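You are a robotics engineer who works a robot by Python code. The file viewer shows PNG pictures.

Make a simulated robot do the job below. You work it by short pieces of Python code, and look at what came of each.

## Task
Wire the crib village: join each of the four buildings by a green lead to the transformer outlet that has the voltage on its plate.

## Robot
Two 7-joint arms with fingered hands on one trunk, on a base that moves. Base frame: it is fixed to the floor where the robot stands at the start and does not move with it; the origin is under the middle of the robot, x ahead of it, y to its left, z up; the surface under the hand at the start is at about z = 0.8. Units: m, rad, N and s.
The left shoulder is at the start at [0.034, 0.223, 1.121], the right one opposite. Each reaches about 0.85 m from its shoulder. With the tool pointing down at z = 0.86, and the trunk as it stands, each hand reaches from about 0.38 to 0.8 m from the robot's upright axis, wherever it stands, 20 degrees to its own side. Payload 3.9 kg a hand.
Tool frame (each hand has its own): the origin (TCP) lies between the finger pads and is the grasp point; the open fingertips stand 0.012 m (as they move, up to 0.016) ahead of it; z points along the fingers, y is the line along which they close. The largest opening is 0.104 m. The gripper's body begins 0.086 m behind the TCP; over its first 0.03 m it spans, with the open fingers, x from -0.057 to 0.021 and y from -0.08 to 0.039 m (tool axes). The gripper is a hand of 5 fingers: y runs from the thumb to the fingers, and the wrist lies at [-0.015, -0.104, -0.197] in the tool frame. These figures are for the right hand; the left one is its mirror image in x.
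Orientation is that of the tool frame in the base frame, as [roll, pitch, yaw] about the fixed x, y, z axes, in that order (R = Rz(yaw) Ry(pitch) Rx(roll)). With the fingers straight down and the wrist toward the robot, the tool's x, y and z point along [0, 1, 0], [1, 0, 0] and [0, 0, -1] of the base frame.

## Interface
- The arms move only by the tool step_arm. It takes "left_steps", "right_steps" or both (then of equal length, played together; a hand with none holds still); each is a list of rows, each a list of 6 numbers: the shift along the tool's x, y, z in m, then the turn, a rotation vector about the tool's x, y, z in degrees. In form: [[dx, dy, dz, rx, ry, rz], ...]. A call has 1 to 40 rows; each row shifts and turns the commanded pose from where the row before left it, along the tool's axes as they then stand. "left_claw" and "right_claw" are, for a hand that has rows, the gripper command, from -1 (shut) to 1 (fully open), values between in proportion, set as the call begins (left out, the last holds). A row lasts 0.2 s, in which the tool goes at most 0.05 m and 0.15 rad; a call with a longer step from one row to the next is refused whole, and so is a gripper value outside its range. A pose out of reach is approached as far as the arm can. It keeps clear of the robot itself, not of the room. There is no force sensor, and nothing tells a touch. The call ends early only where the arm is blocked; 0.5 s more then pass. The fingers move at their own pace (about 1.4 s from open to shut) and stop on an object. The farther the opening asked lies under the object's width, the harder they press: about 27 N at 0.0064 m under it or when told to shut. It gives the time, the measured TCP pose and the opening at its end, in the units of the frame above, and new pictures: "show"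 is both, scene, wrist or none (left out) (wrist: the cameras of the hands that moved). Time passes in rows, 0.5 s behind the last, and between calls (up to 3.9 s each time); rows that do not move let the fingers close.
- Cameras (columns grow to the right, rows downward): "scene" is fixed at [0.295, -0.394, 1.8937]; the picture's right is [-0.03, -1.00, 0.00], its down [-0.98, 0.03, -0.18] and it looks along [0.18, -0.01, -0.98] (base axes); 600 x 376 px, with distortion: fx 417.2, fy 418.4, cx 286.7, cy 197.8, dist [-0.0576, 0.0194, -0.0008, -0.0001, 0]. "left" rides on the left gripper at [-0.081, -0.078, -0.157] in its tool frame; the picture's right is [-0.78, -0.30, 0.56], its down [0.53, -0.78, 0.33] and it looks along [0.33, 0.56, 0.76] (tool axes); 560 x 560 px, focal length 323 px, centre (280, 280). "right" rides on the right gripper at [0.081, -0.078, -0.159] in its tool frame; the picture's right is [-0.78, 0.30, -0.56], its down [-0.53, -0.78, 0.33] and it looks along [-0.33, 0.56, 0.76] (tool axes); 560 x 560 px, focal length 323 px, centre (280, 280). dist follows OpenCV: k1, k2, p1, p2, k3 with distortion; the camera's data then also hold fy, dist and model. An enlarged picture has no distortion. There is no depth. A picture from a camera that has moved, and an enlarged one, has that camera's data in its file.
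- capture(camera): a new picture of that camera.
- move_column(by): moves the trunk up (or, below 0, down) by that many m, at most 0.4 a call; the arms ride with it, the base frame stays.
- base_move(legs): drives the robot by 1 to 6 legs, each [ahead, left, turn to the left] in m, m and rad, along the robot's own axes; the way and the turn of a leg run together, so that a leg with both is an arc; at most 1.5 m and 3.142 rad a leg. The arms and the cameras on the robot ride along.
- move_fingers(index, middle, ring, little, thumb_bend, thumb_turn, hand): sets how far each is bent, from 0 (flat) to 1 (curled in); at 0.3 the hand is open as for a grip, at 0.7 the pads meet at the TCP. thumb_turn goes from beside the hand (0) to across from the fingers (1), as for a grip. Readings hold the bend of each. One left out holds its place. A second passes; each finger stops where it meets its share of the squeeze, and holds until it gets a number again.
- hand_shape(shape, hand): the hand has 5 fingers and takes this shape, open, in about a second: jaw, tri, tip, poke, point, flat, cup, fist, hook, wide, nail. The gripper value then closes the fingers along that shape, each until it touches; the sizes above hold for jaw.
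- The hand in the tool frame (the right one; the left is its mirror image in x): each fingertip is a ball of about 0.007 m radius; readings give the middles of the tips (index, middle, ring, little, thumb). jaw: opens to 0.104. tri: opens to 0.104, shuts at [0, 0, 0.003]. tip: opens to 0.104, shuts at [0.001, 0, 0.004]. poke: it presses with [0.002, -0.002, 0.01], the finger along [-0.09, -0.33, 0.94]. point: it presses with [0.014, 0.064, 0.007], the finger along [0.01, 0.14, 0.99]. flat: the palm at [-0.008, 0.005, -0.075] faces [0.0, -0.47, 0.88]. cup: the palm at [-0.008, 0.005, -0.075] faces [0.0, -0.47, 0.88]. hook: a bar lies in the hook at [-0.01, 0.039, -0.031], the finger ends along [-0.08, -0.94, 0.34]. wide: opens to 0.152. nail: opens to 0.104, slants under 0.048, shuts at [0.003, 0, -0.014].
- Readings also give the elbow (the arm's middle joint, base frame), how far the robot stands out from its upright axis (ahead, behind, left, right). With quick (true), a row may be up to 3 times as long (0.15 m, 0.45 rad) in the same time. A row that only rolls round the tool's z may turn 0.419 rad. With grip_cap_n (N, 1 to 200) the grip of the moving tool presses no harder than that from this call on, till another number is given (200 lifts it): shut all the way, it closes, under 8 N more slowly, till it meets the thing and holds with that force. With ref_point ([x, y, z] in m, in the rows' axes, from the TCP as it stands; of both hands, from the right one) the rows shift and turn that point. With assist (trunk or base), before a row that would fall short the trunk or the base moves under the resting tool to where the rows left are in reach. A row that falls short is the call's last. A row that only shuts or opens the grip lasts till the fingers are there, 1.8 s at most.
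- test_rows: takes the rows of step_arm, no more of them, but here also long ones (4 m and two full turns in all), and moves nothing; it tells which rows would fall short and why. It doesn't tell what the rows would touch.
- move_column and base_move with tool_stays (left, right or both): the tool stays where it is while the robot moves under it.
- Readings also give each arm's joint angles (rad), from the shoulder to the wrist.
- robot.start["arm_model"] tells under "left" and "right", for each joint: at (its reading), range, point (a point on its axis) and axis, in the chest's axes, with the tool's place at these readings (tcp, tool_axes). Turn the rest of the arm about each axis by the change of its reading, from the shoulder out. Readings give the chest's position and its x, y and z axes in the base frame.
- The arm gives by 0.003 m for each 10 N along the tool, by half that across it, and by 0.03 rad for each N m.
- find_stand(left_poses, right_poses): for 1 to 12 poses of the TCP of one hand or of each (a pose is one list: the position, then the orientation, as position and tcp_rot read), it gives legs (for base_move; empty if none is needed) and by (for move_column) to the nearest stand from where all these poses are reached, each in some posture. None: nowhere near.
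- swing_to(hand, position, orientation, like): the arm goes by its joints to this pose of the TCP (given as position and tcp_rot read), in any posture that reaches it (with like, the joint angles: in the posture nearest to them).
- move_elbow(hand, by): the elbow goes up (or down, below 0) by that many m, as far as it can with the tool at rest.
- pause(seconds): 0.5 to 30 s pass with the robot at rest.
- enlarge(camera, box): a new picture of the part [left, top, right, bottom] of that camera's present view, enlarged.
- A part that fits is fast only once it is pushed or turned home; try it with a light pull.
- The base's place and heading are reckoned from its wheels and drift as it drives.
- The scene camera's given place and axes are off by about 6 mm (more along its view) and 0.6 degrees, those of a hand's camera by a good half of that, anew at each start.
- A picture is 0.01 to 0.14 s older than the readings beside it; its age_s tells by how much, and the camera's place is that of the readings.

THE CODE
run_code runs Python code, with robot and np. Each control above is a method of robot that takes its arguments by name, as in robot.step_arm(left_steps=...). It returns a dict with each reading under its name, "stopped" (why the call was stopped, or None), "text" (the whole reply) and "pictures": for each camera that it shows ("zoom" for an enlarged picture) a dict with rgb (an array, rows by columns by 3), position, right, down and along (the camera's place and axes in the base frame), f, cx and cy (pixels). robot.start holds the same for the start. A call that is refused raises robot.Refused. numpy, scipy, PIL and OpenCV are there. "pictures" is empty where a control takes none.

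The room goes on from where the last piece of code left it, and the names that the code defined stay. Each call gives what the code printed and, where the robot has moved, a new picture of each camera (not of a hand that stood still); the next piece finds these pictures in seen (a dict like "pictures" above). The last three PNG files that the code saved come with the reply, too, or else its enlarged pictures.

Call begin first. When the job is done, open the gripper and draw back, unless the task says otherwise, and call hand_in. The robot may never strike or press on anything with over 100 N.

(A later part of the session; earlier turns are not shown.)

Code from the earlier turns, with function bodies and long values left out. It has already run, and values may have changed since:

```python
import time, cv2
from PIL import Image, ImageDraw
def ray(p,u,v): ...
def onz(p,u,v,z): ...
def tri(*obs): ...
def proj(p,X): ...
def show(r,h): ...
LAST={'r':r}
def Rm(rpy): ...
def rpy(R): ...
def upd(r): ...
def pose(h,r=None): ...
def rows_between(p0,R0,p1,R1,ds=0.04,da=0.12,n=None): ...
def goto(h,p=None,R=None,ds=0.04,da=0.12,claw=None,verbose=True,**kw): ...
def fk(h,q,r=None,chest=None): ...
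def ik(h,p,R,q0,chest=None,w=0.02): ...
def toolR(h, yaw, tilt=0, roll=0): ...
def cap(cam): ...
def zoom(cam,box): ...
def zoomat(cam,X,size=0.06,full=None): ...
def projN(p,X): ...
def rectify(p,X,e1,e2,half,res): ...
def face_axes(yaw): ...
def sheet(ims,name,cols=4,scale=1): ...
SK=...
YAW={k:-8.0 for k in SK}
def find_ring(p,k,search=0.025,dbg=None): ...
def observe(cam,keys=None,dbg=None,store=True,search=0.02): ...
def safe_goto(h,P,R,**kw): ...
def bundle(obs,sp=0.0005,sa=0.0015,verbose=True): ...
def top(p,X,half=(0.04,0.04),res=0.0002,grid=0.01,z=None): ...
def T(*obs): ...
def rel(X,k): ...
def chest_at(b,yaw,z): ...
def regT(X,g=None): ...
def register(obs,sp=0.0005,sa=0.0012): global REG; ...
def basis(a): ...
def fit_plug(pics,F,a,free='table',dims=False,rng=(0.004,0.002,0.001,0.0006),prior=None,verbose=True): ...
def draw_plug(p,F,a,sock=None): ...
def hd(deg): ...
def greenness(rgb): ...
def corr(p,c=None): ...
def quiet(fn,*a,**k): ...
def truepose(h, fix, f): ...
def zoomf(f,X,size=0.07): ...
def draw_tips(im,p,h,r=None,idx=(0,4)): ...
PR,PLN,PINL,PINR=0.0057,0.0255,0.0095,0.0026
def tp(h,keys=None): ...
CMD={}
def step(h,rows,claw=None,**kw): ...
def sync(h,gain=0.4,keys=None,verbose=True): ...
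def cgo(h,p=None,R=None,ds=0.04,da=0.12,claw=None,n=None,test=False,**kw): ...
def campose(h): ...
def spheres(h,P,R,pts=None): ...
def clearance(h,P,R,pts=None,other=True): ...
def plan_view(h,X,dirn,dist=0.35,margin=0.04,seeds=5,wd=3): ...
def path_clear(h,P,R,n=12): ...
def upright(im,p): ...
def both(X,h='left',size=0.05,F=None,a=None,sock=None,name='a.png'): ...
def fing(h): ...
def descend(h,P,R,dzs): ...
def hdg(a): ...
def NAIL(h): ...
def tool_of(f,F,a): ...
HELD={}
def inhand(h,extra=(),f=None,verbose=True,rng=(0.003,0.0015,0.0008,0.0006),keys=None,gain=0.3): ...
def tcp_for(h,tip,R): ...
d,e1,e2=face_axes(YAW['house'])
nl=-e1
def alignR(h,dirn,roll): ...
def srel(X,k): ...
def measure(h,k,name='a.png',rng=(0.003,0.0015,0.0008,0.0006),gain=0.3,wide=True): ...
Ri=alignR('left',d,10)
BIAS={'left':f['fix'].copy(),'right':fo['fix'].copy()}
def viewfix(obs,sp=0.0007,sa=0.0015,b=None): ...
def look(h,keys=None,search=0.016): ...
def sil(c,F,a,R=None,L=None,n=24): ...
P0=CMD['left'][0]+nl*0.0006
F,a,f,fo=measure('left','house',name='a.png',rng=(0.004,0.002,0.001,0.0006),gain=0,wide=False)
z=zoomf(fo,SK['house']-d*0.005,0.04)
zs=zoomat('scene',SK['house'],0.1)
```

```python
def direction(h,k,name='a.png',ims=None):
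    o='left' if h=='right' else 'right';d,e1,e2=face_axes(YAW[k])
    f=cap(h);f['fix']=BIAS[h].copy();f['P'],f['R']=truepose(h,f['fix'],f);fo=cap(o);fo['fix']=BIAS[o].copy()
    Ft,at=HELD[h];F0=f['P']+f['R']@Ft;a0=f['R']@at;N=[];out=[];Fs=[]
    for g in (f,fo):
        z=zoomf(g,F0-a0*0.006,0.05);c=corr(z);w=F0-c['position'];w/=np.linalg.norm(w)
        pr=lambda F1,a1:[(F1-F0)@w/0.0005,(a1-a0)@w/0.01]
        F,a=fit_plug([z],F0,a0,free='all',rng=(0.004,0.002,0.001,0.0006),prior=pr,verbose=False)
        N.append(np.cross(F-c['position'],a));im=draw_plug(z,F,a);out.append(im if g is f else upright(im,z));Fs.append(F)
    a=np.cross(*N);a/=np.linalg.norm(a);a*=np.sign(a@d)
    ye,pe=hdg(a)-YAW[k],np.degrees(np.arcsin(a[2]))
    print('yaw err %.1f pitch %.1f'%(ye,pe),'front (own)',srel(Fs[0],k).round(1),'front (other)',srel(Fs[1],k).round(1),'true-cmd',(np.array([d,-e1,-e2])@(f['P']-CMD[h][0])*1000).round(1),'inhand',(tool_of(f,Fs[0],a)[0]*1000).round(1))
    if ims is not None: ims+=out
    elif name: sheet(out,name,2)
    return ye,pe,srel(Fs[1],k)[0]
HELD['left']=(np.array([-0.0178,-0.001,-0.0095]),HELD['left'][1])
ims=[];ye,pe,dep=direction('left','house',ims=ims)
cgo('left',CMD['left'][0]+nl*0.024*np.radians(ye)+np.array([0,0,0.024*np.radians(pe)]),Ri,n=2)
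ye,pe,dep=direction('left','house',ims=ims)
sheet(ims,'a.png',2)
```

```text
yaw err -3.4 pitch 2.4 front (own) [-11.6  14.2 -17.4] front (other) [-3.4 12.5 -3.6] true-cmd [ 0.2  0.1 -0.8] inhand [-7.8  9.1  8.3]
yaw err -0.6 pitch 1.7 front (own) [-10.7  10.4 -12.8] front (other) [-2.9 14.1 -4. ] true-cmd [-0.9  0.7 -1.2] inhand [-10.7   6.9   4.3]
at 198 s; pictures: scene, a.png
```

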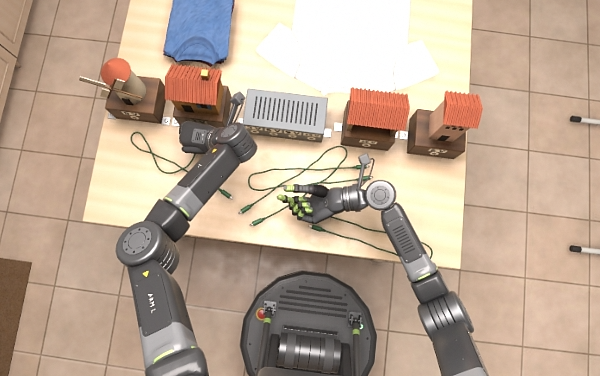

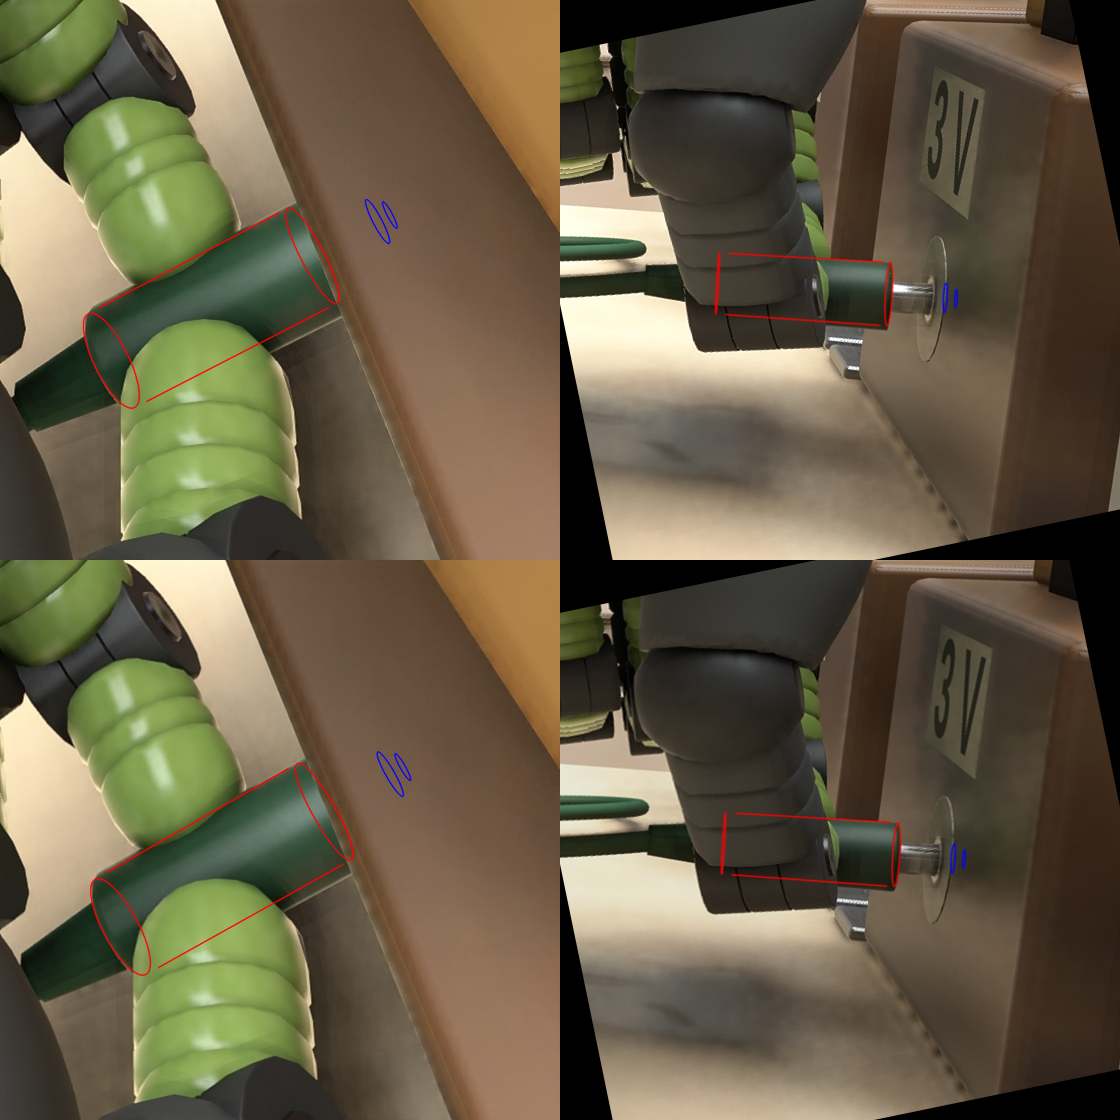

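```python
def direction(h,k,name='a.png',ims=None):
    o='left' if h=='right' else 'right';d,e1,e2=face_axes(YAW[k])
    f=cap(h);f['fix']=BIAS[h].copy();f['P'],f['R']=truepose(h,f['fix'],f);fo=cap(o);fo['fix']=BIAS[o].copy()
    Ft,at=HELD[h];F0=f['P']+f['R']@Ft;a0=f['R']@at;N=[];out=[];Fs=[]
    for g in (f,fo):
        z=zoomf(g,F0-a0*0.006,0.05);c=corr(z);w=F0-c['position'];w/=np.linalg.norm(w)
        pr=lambda F1,a1:[(F1-F0)@w/0.002,(a1-a0)@w/0.03]*40
        F,a=fit_plug([z],F0,a0,free='all',rng=(0.004,0.002,0.001,0.0006),prior=pr,verbose=False)
        N.append(np.cross(F-c['position'],a));im=draw_plug(z,F,a);out.append(im if g is f else upright(im,z));Fs.append(F)
    a=np.cross(*N);a/=np.linalg.norm(a);a*=np.sign(a@d)
    ye,pe=hdg(a)-YAW[k],np.degrees(np.arcsin(a[2]))
    print('yaw err %.1f pitch %.1f'%(ye,pe),'front (own)',srel(Fs[0],k).round(1),'front (other)',srel(Fs[1],k).round(1),'true-cmd',(np.array([d,-e1,-e2])@(f['P']-CMD[h][0])*1000).round(1),'inhand',(tool_of(f,Fs[0],a)[0]*1000).round(1))
    if ims is not None: ims+=out
    elif name: sheet(out,name,2)
    return ye,pe,srel(Fs[1],k)[0]
ims=[]
for i in range(3):
    cgo('left',CMD['left'][0]+d*0.002+0.5*(nl*0.024*np.radians(ye)+np.array([0,0,0.024*np.radians(pe)])),Ri,n=2)
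    ye,pe,dep=direction('left','house',ims=ims)
    if max(abs(ye),abs(pe))>9: break
sheet(ims[0::2]+ims[1::2],'a.png',len(ims)//2)
```

```text
yaw err -0.4 pitch 1.6 front (own) [-8.5  0.1  0.9] front (other) [-5.7 -0.4  0.1] true-cmd [-2.8  0.7 -1.6] inhand [-16.3  -0.6 -10.1]
yaw err 0.8 pitch 0.7 front (own) [-10.4  -0.7   0.8] front (other) [-4.9  0.8 -0. ] true-cmd [-3.5  2.  -1.2] inhand [-13.3  -2.9 -10.3]
yaw err 0.5 pitch 1.4 front (own) [-8.3  0.2  0.9] front (other) [-4.2  0.4 -0.2] true-cmd [-4.2  1.3 -2.2] inhand [-14.2  -1.2 -10.9]
at 200 s; pictures: scene, a.png
```

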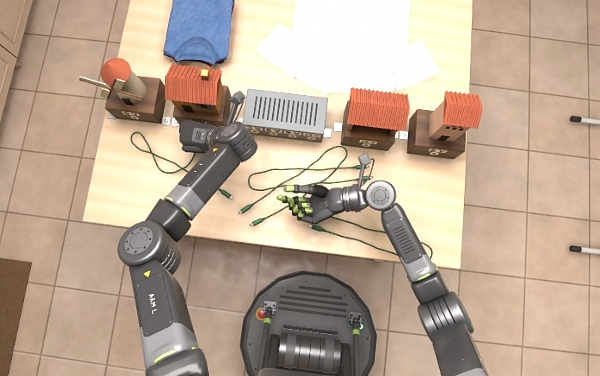

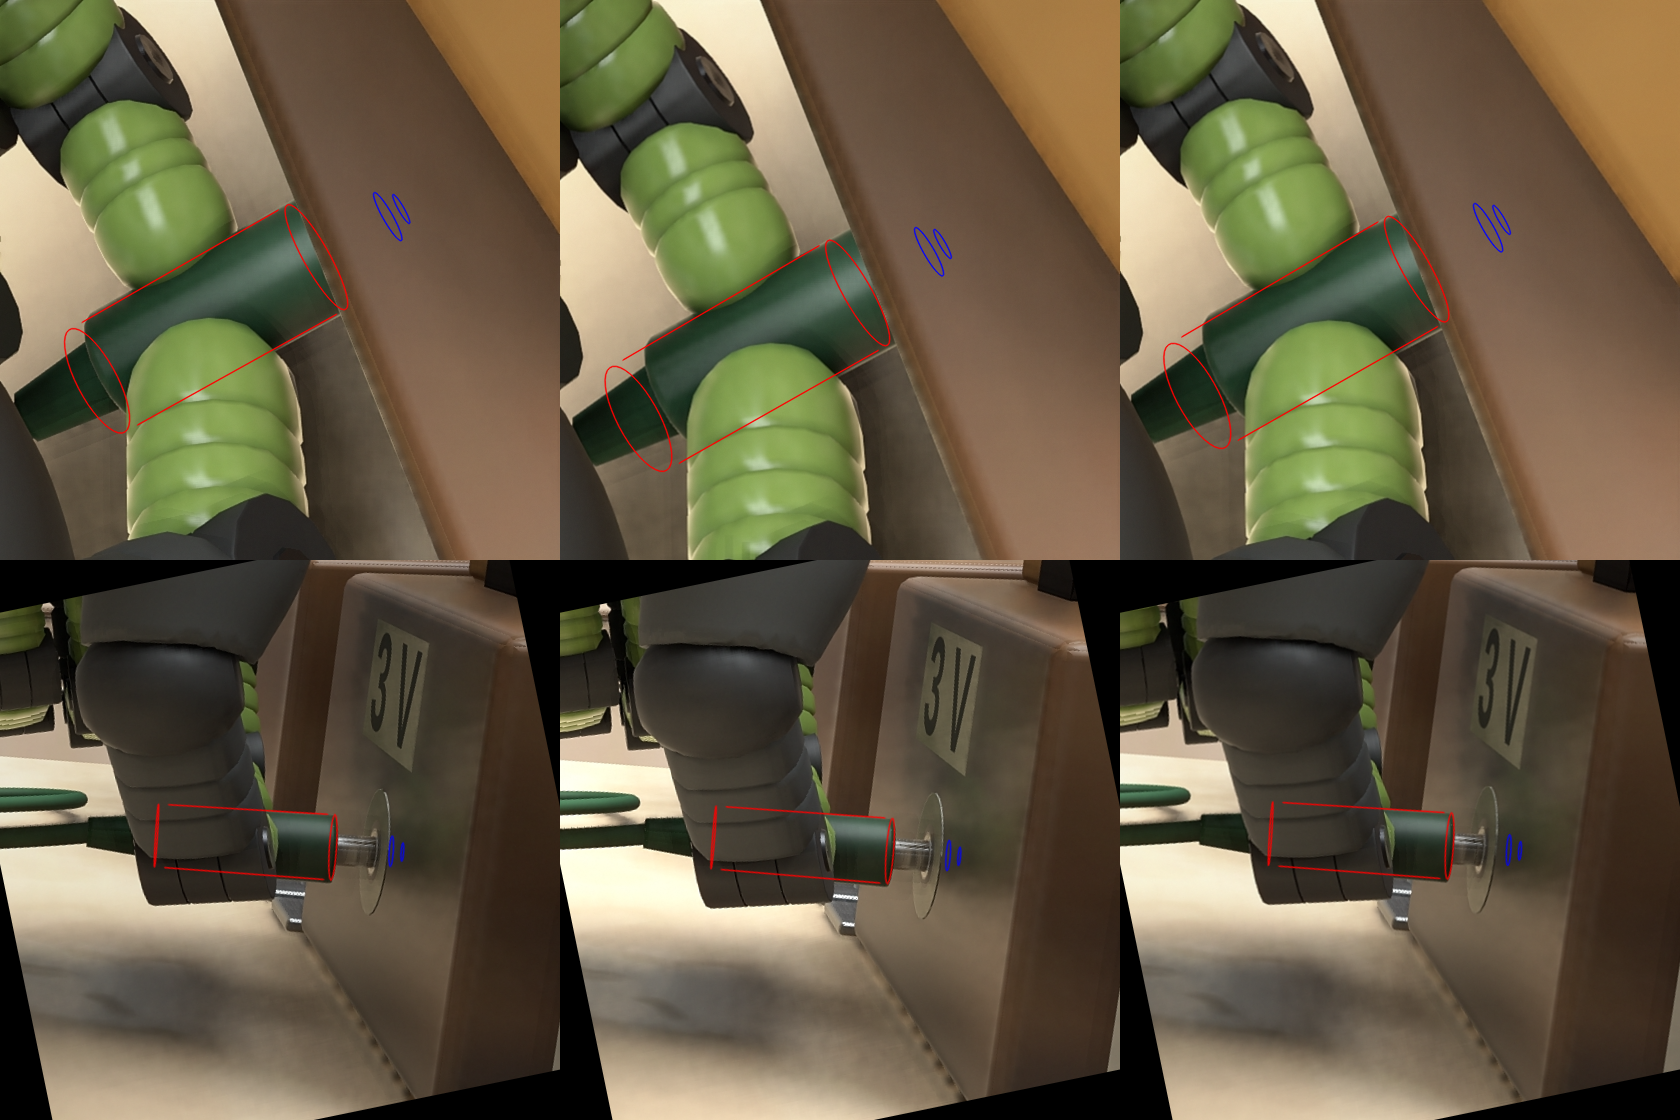

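```python
ims=[]
for i in range(3):
    cgo('left',CMD['left'][0]+d*0.002+0.5*(nl*0.024*np.radians(ye)+np.array([0,0,0.024*np.radians(pe)])),Ri,n=2)
    ye,pe,dep=direction('left','house',ims=ims);fing('left')
    lag=(CMD['left'][0]-pose('left')[0])@d
    if max(abs(ye),abs(pe))>9 or lag>0.007: break
sheet(ims[0::2]+ims[1::2],'a.png',len(ims)//2)
```

```text
yaw err -3.8 pitch 1.1 front (own) [-1.4 -1.6  0.3] front (other) [-1.8 -0.9  0.2] true-cmd [-3.7 -0.1 -1.9] inhand [-18.3  -1.7  -8.8]
w 0.004 tips [-0.0036, 0.0077, -0.0128] [-0.0023, -0.0115, -0.0148] bend [0.75, 1.0, 1.0, 1.0, 0.5, 1.0]
yaw err -3.6 pitch 0.6 front (own) [ 0.6 -1.4  1.6] front (other) [ 0.3 -0.7  0.1] true-cmd [-3.1  1.2 -0.8] inhand [-17.7  -2.   -9. ]
w 0.004 tips [-0.0036, 0.0077, -0.0128] [-0.0023, -0.0115, -0.0148] bend [0.75, 1.0, 1.0, 1.0, 0.5, 1.0]
yaw err -3.7 pitch 0.9 front (own) [ 0.4 -1.2  1.8] front (other) [ 1.2 -0.9 -0.6] true-cmd [-4.7  1.8 -1. ] inhand [-17.1  -1.7  -9.3]
w 0.004 tips [-0.0036, 0.0077, -0.0128] [-0.0023, -0.0115, -0.0148] bend [0.75, 1.0, 1.0, 1.0, 0.5, 1.0]
at 202 s; pictures: scene, left, a.png
```

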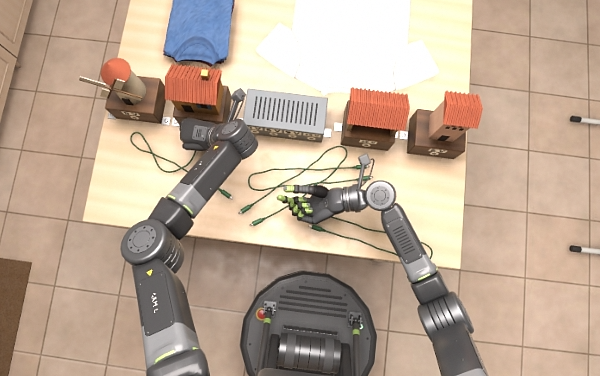

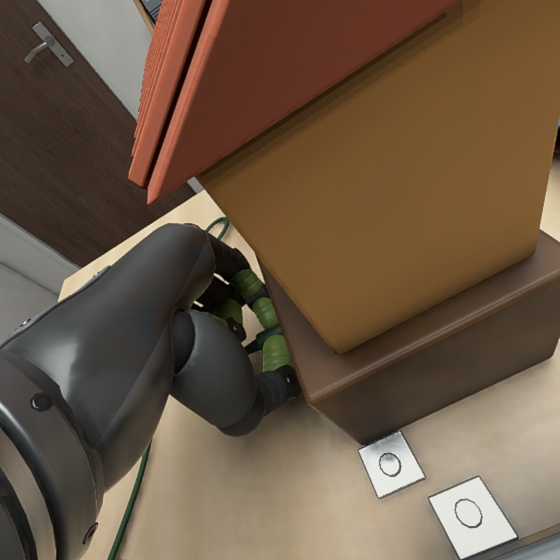

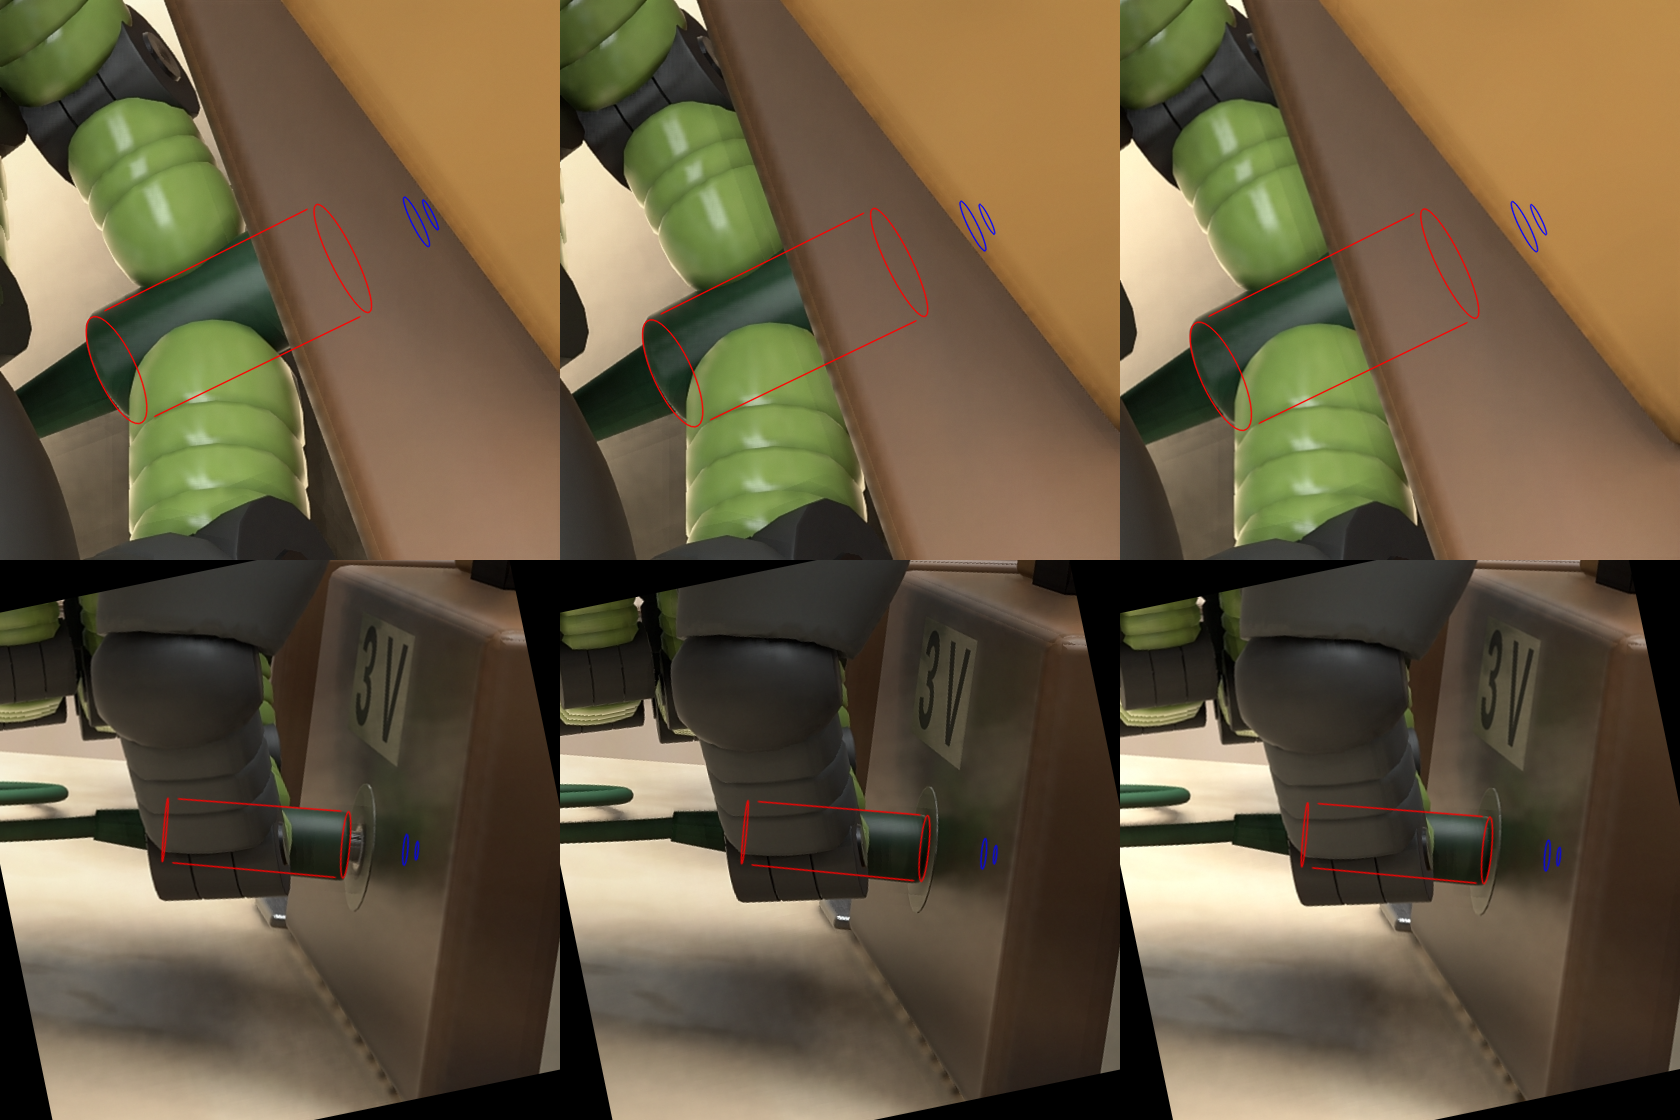

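```python
ims=[]
def side(h,k,size=0.04):
    o='left' if h=='right' else 'right';d,_,_=face_axes(YAW[k]);fo=cap(o);fo['fix']=BIAS[o].copy()
    z=zoomf(fo,SK[k]-d*0.008,size);return upright(z['rgb'],z)
def lagof(h,k):
    d,e1,e2=face_axes(YAW[k]);f=cap(h);P,R=truepose(h,BIAS[h],f);return np.array([d,-e1,-e2])@(P-CMD[h][0])
l=lagof('left','house');cgo('left',CMD['left'][0]+d*l[0]+nl*l[1]*0.5+[0,0,l[2]*0.5],Ri,n=3);print(lagof('left','house')*1000);ims.append(side('left','house'))
cgo('left',CMD['left'][0]-d*0.0018,Ri,n=2);print(lagof('left','house')*1000);ims.append(side('left','house'))
cgo('left',CMD['left'][0]+d*0.003,Ri,n=2);print(lagof('left','house')*1000)
step('left',[[0]*6]*4,claw=-0.58);fing('left');ims.append(side('left','house'))
cgo('left',CMD['left'][0]+[0,0,0.02]-d*0.006,Ri,ds=0.006)
cgo('left',CMD['left'][0]+[0,0,0.03]-d*0.09,Ri,ds=0.02);ims.append(side('left','house'))
sheet(ims,'a.png',4,0.8)
```

```text
[-0.2648  0.6466 -0.4952]
[ 0.9448  0.5501 -0.4955]
[-2.6641 -0.0574 -1.2967]
w 0.0219 tips [-0.002, 0.0181, -0.0141] [-0.0033, -0.0177, -0.0147] bend [0.72, 0.93, 0.95, 0.96, 0.5, 1.0]
at 209 s; pictures: scene, left, a.png
```

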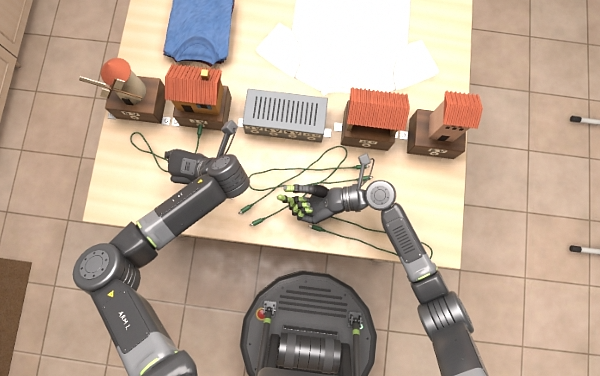

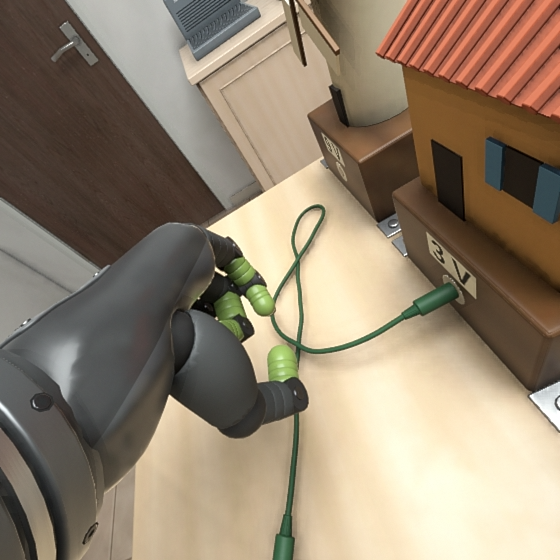

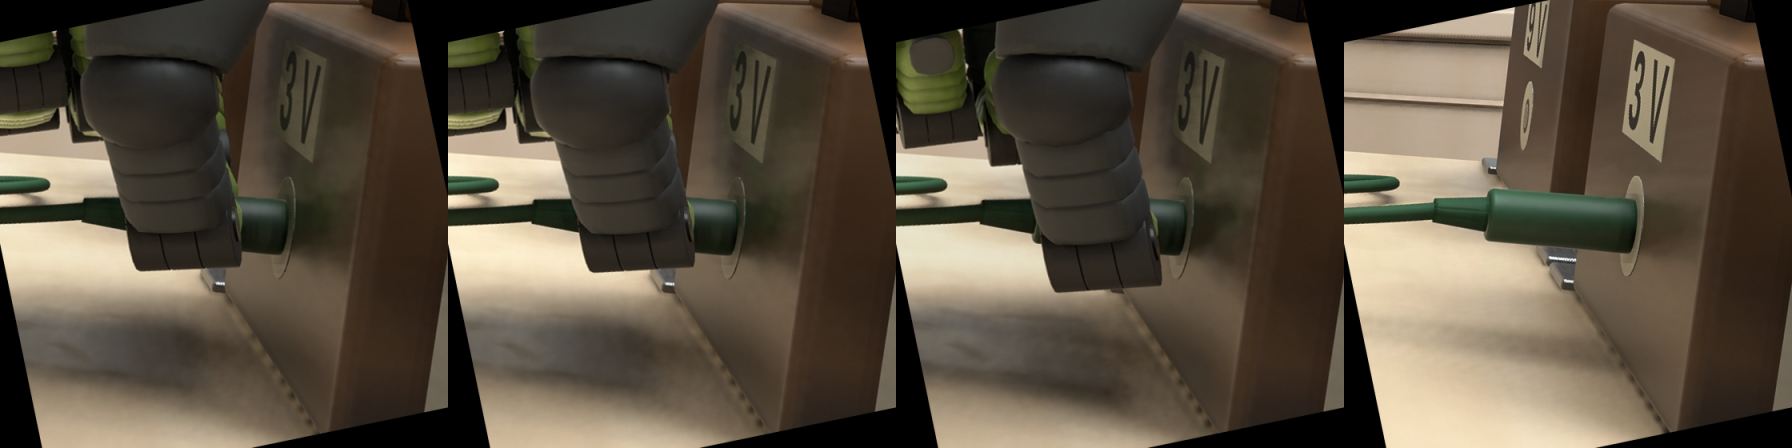

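```python
goto('right',pose('right')[0]-nl*0.16+[0,0,0.02])
def find_on_table(p,F,heading,span=0.012,hspan=25):
    # coarse search of a plug on the table near F (front of the body)
    res=0.0004;X=np.array([F[0],F[1],0.8058])-hd(heading)*0.013
    im=rectify(p,X,[1,0,0],[0,1,0],(0.05,0.05),res);g,pad=greenness(im);c0=(g.shape[0]-1)/2;best=None
    n=50;yy,xx=np.mgrid[-n:n+1,-n:n+1]*res
    for hh in np.arange(heading-hspan,heading+hspan+1,3):
        u=xx*np.cos(np.radians(hh))+yy*np.sin(np.radians(hh));v=-xx*np.sin(np.radians(hh))+yy*np.cos(np.radians(hh))
        inside=((abs(u)<PLN/2)&(abs(v)<PR))|((u<0)&(u>-PLN/2-0.006)&(abs(v)<0.003));near=(abs(u)<PLN/2+0.005)&(abs(v)<PR+0.003)
        Tm=(inside*1.0-(near&~inside)*1.0).astype(np.float32);m=cv2.matchTemplate(g.astype(np.float32),Tm,cv2.TM_CCORR)/inside.sum()
        k=int(span/res);c=int(c0-n);sub=m[max(c-k,0):c+k+1,max(c-k,0):c+k+1];_,sc,_,loc=cv2.minMaxLoc(sub)
        if best is None or sc>best[0]: best=(sc,X+np.array([loc[0]+max(c-k,0)-c,loc[1]+max(c-k,0)-c,0])*res+hd(hh)*PLN/2,hh)
    print('coarse score %.2f'%best[0],best[1],best[2]);return best[1],hd(best[2])
def view_plug(h,F,a,tilt=15,lift=0.04,span=0.012,hspan=25):
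    cgo(h,F-a*0.045+[0,0,lift],toolR(h,hdg(a),tilt),test=True,da=0.1);f=sync(h)
    z=zoomf(f,F-a*0.012,0.09);F,a=find_on_table(z,F,hdg(a),span,hspan);z=zoomf(f,F-a*0.012,0.06);F,a=fit_plug([z],F,a,rng=(0.002,0.001,0.0006))
    return F,a,draw_plug(z,F,a)
cgo('left',CMD['left'][0]+[0,0,0.01]-d*0.02)
F2,a2,im=view_plug('left',np.array([0.497,-0.255,0.8058]),hd(-128))
Image.fromarray(im).save('a.png')
```

```text
right at [ 0.453  -0.5582  0.9274] err mm [ 0.1 -2.6 -0.7] deg [-0.05  0.   -0.1 ] q [0.452, 0.405, -0.497, 1.422, 1.791, -1.41, 2.033]
left true [ 0.526  -0.2197  0.8457] rings 4 true-cmd [ 1.3 -0.2 -0.1] [ 0.15 -0.26  0.02]
coarse score 0.90 [ 0.4963 -0.2563  0.8058] -126.0
plug F [ 0.496  -0.2561  0.8058] heading -126.8 pitch 0.0 n [77] med res 0.30
at 216 s; pictures: scene, right, left, a.png
```

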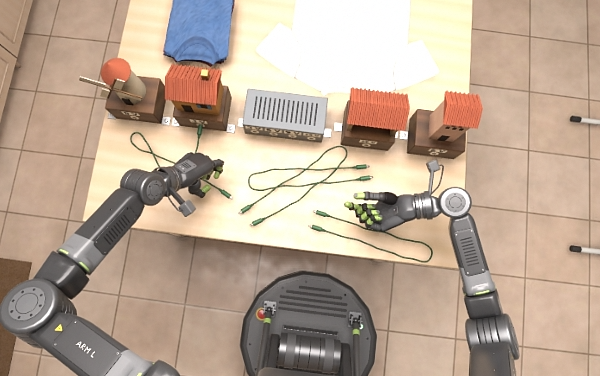

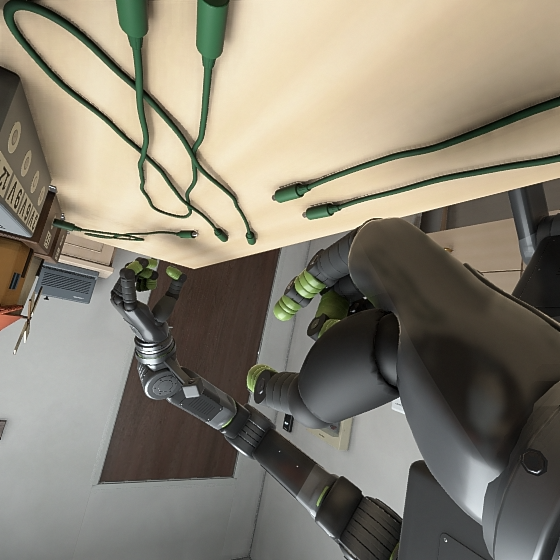

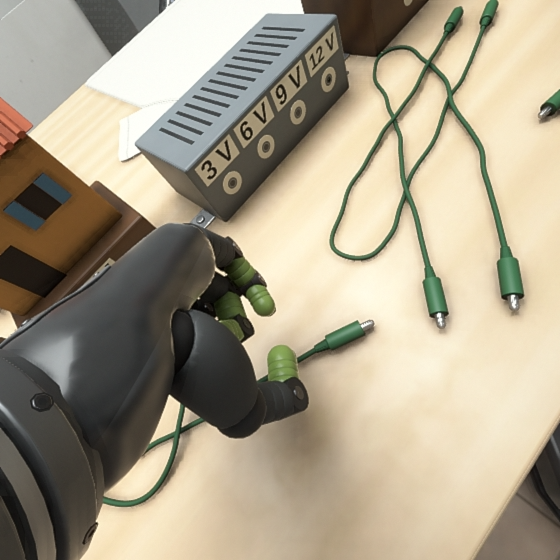

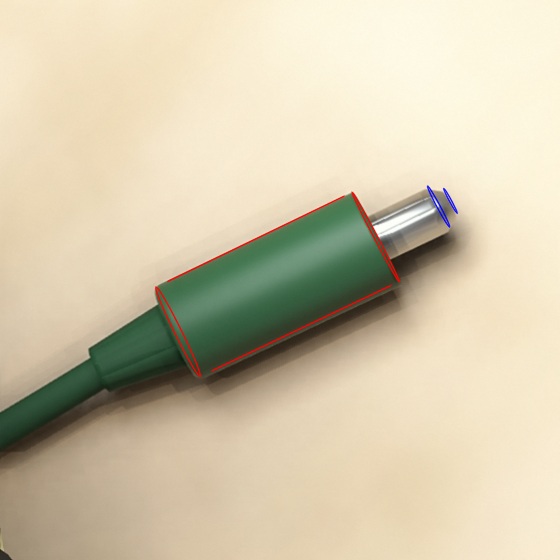

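```python
def pick(h,F,a,tilt=12,back=0.016,roll=0):
    G=F-a*back;G[2]=0.809;Rg=toolR(h,hdg(a),tilt,roll);Pg=G-Rg@NAIL(h)
    cgo(h,Pg+[0,0,0.02],Rg,test=True);sync(h,verbose=False)
    cgo(h,Pg+[0,0,0.008],Rg,ds=0.006);sync(h,verbose=False)
    f=descend(h,Pg,Rg,[0.003,0.0,-0.0015,-0.0025,-0.0035])
    ims=[draw_plug(zoomf(f,G,0.07),F,a)]
    step(h,[[0]*6],claw=-1,grip_cap_n=5);fing(h);step(h,[[0]*6]*2)
    cgo(h,CMD[h][0]+[0,0,0.024],ds=0.008);fing(h)
    for c in (12,27): step(h,[[0]*6]*3,claw=-1,grip_cap_n=c)
    fing(h)
    s=1 if h=='right' else -1;at=np.array([s*np.cos(np.radians(tilt)),0,np.sin(np.radians(tilt))])
    HELD[h]=(np.array([s*0.0035,-0.0015,-0.012])+at*back,at)
    f=sync(h,verbose=False);Fq=f['P']+f['R']@HELD[h][0];ims.append(draw_plug(zoomf(f,Fq-f['R']@at*0.01,0.06),Fq,f['R']@at))
    return ims
ims=pick('left',F2,a2);sheet(ims,'a.png',2)
```

```text
dz 0.0030 true-goal [ 0.1 -0.2  1.8]
dz 0.0000 true-goal [-0.3  0.8 -1.1]
dz -0.0015 true-goal [-0.   1.  -1.2]
dz -0.0025 true-goal [-0.   1.  -1.4]
dz -0.0035 true-goal [ 0.   0.7 -1.6]
w 0.0112 tips [-0.0033, 0.011, -0.0144] [-0.0033, -0.014, -0.0151] bend [0.74, 0.93, 0.95, 0.96, 0.5, 1.0]
w 0.0075 tips [-0.004, 0.0101, -0.0142] [-0.0023, -0.013, -0.0148] bend [0.75, 0.97, 0.99, 1.0, 0.5, 1.0]
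w 0.0056 tips [-0.0051, 0.0089, -0.0142] [-0.0034, -0.0124, -0.0151] bend [0.75, 1.0, 1.0, 1.0, 0.5, 1.0]
at 225 s; pictures: scene, left, a.png
```

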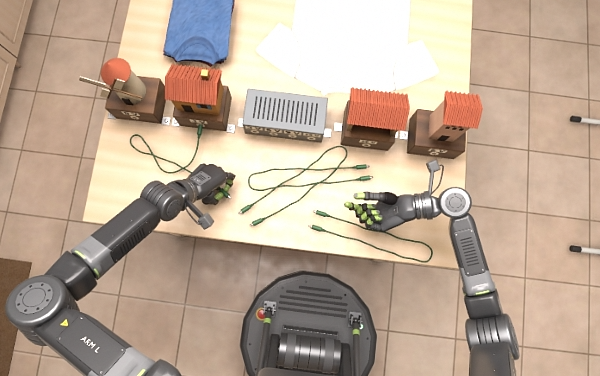

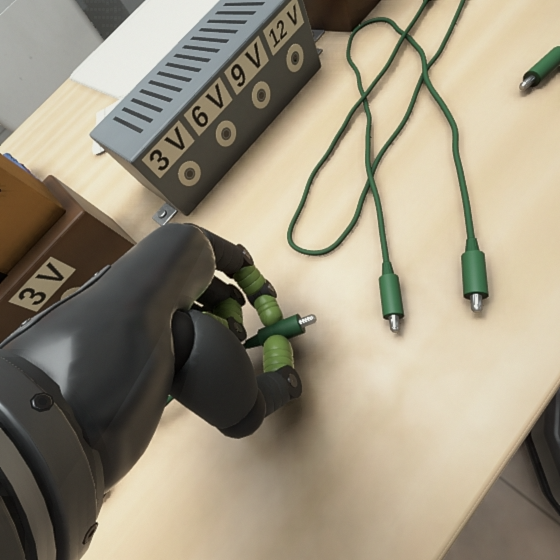

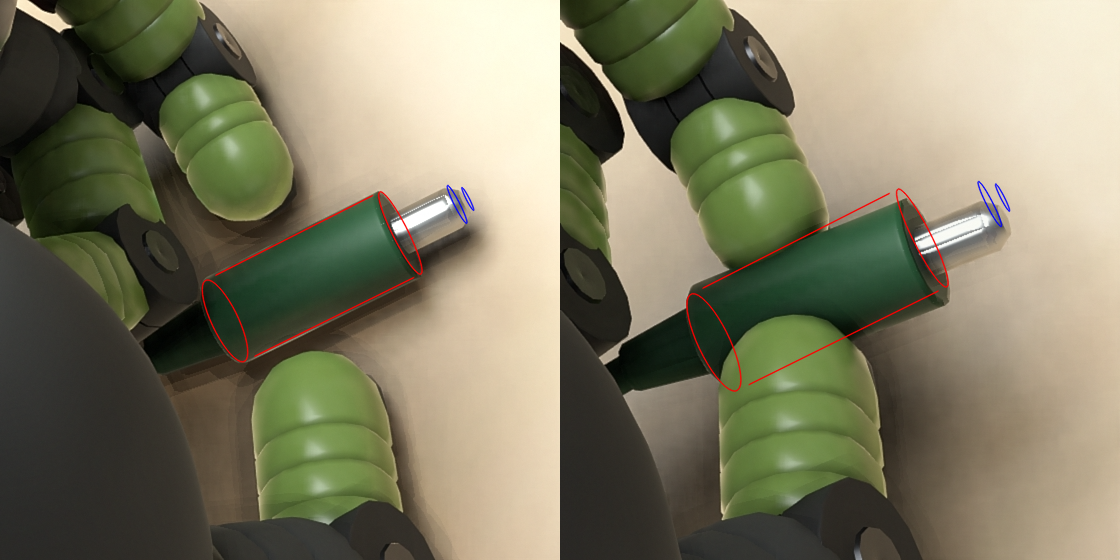

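```python
k='T3';h='left'
cgo(h,CMD[h][0]+[0,0,0.02],ds=0.01)
Ri=alignR(h,d,5)
Pi=tcp_for(h,SK[k]-d*0.08+[0,0,0.015],Ri)
print(robot.test_rows(left_steps=rows_between(*CMD[h],Pi,Ri)+rows_between(Pi,Ri,tcp_for(h,SK[k]+d*0.016,Ri),Ri))['text'])
cgo(h,Pi,Ri,da=0.1,test=True);cgo(h,Pi-[0,0,0.015],Ri);print(LAST['r']['left_joint angles'])
Pv,Rv,qv=plan_view('right',SK[k]-d*0.02,-d*0.2-nl*0.95+np.array([0,0,0.22]),0.42,margin=0.045,wd=6)
pc=path_clear('right',Pv,Rv);print(pc)
if pc>0.02 and safe_goto('right',Pv,Rv):
    F,a,f,fo=measure(h,k,rng=(0.005,0.003,0.0015,0.0008,0.0006))
```

```text
every row is in reach
left fingertips at the last pose, as now bent (base frame): [[0.657, -0.314, 0.832], [0.633, -0.325, 0.872], [0.615, -0.325, 0.874], [0.602, -0.325, 0.877], [0.651, -0.335, 0.831]]
[0.799, 0.45, -1.141, 1.482, 0.243, -1.97, 2.403]
view cost 0.000 q [ 0.34  0.37 -0.48  1.53  1.81 -1.31  1.96] P [ 0.4267 -0.5248  0.9378] cam [ 0.4947 -0.7058  0.9225] dir [-0.35 -0.91  0.22] dist 0.42 clear 0.045
0.03236841714705653
right at [ 0.4273 -0.5227  0.9386] err mm [0.6 2.1 0.8] deg [-0.39 -0.08 -0.04] q [0.34, 0.367, -0.478, 1.539, 1.794, -1.316, 1.979]
plug F [ 0.5767 -0.3122  0.8289] heading -9.1 pitch 0.8 n [58, 34] med res 0.39 
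   in tool: F [-19.4   0.5  -8.3] mid [ -4.7   0.4 -11.3] tilt 11.5 yaw 0.3
rings own ['T3', 'T6'] [ 1.4  0.8 -1.2  1.3  1.6 -1.5] other ['T3', 'T6'] [ 0.3 -1.  -0.8 -0.4  0.7  0.3]
TIP rel socket (depth,left,up) mm [-78.5   0.9  -0.7] yaw err 0.3 pitch 0.8 true-cmd [ 0.8 -0.9 -0.5]
at 233 s; pictures: scene, right, left, a.png
```

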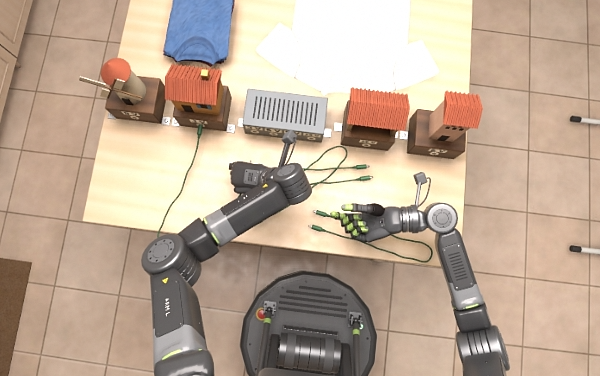

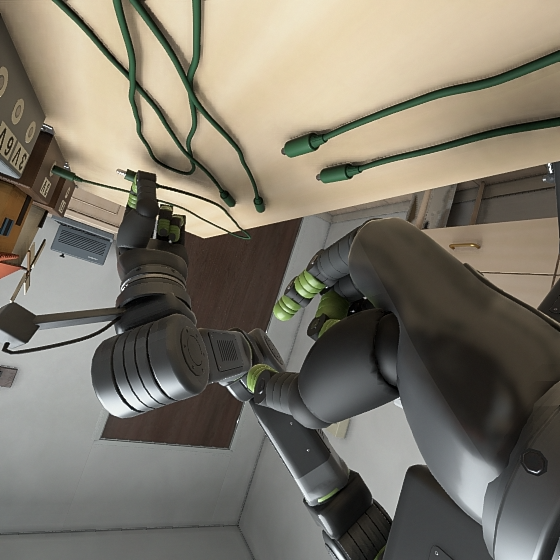

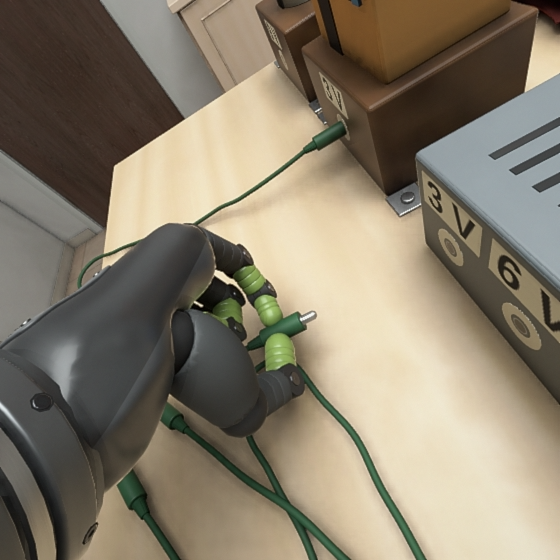

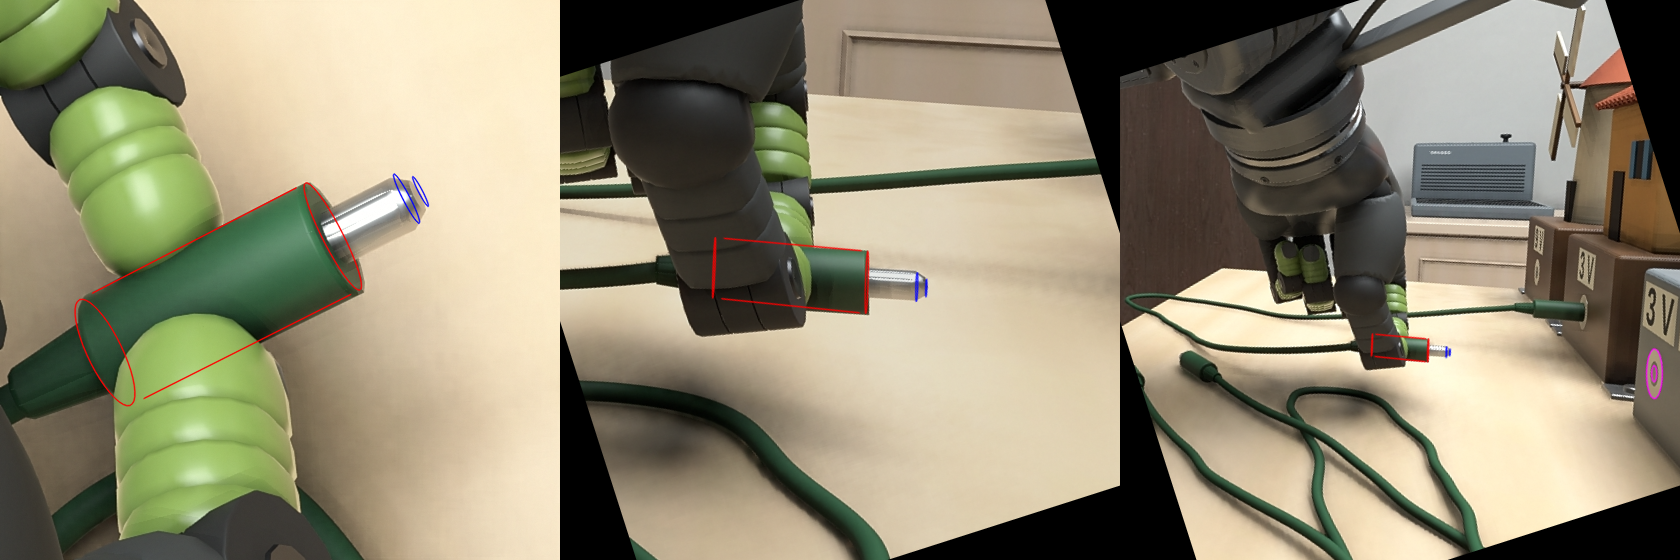

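```python
def approach(h,k,Ri,gaps=(0.055,0.015),name='a.png'):
    d,e1,e2=face_axes(YAW[k]);nl=-e1
    for gap in gaps:
        cgo(h,tcp_for(h,SK[k]-d*gap,Ri),Ri,ds=0.012,test=True)
        F,a,f,fo=measure(h,k,name='b.png')
    cgo(h,tcp_for(h,SK[k]-d*0.0025,Ri),Ri,ds=0.004)
    for i in range(4):
        F,a,f,fo=measure(h,k,name=name,rng=(0.002,0.001,0.0006));e=srel(F+a*PINL,k)/1000
        if np.hypot(e[1],e[2])<0.0008: break
        cgo(h,CMD[h][0]-0.6*(nl*e[1]+np.array([0,0,e[2]])),Ri,n=2)
    return e
e=approach(h,k,Ri)
```

```text
plug F [ 0.601  -0.3187  0.829 ] heading -9.2 pitch 3.6 n [59, 36] med res 0.71 
   in tool: F [-20.9  -3.   -9.1] mid [ -6.   -3.1 -11.3] tilt 8.6 yaw 0.4
rings own ['T6'] [ 0.6  0.6 -0.7  1.3  1.  -1.6] other ['T3', 'T6'] [-0.8 -0.9 -1.3  0.3 -2.1 -0.1]
TIP rel socket (depth,left,up) mm [-53.5  -1.5  -0.1] yaw err 0.3 pitch 3.6 true-cmd [ 0.4  1.4 -0.9]
plug F [ 0.638  -0.3209  0.828 ] heading -9.3 pitch 4.3 n [64, 21] med res 1.08 
   in tool: F [-19.6  -0.9  -9.7] mid [ -4.7  -1.  -11.7] tilt 7.9 yaw 0.4
rings own [] [ 0.6  0.5 -0.7  1.3  1.  -1.7] other ['T3', 'T6'] [-0.8 -0.9 -1.2  0.3 -2.  -0.1]
TIP rel socket (depth,left,up) mm [-16.6   2.4  -1. ] yaw err 0.2 pitch 4.3 true-cmd [-0.1  0.3 -1.2]
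plug F [ 0.6516 -0.3247  0.8286] heading -8.7 pitch 3.3 n [64, 21] med res 1.12 
   in tool: F [-19.4   0.1  -9.3] mid [ -4.5  -0.2 -11.6] tilt 9.0 yaw 0.8
rings own [] [ 0.6  0.5 -0.7  1.3  1.  -1.7] other ['T6'] [-0.8 -0.8 -1.2  0.3 -1.9 -0.1]
TIP rel socket (depth,left,up) mm [-2.5  1.  -0.6] yaw err 0.7 pitch 3.3 true-cmd [ 0.1 -0.1 -0.1]
plug F [ 0.6541 -0.3253  0.8279] heading -9.2 pitch 3.6 n [60, 39] med res 0.92 
   in tool: F [-21.4  -0.5  -8.3] mid [ -6.6  -0.7 -10.4] tilt 8.1 yaw 0.6
rings own [] [ 0.6  0.5 -0.7  1.3  1.  -1.7] other ['T6'] [-0.8 -0.9 -1.3  0.4 -2.  -0.1]
TIP rel socket (depth,left,up) mm [ 0.   0.7 -1.2] yaw err 0.3 pitch 3.6 true-cmd [ 0.3  0.5 -0.3]
plug F [ 0.6535 -0.3266  0.829 ] heading -9.2 pitch 3.6 n [56, 40] med res 0.74 
   in tool: F [-20.8  -1.1  -9.3] mid [ -6.   -1.3 -11.4] tilt 8.1 yaw 0.5
rings own [] [ 0.6  0.5 -0.7  1.3  1.  -1.7] other ['T6'] [-0.8 -0.9 -1.3  0.4 -1.9 -0.1]
TIP rel socket (depth,left,up) mm [-0.4 -0.7 -0.1] yaw err 0.2 pitch 3.6 true-cmd [ 0.4  0.1 -0.5]
at 237 s; pictures: scene, left, b.png, a.png
```

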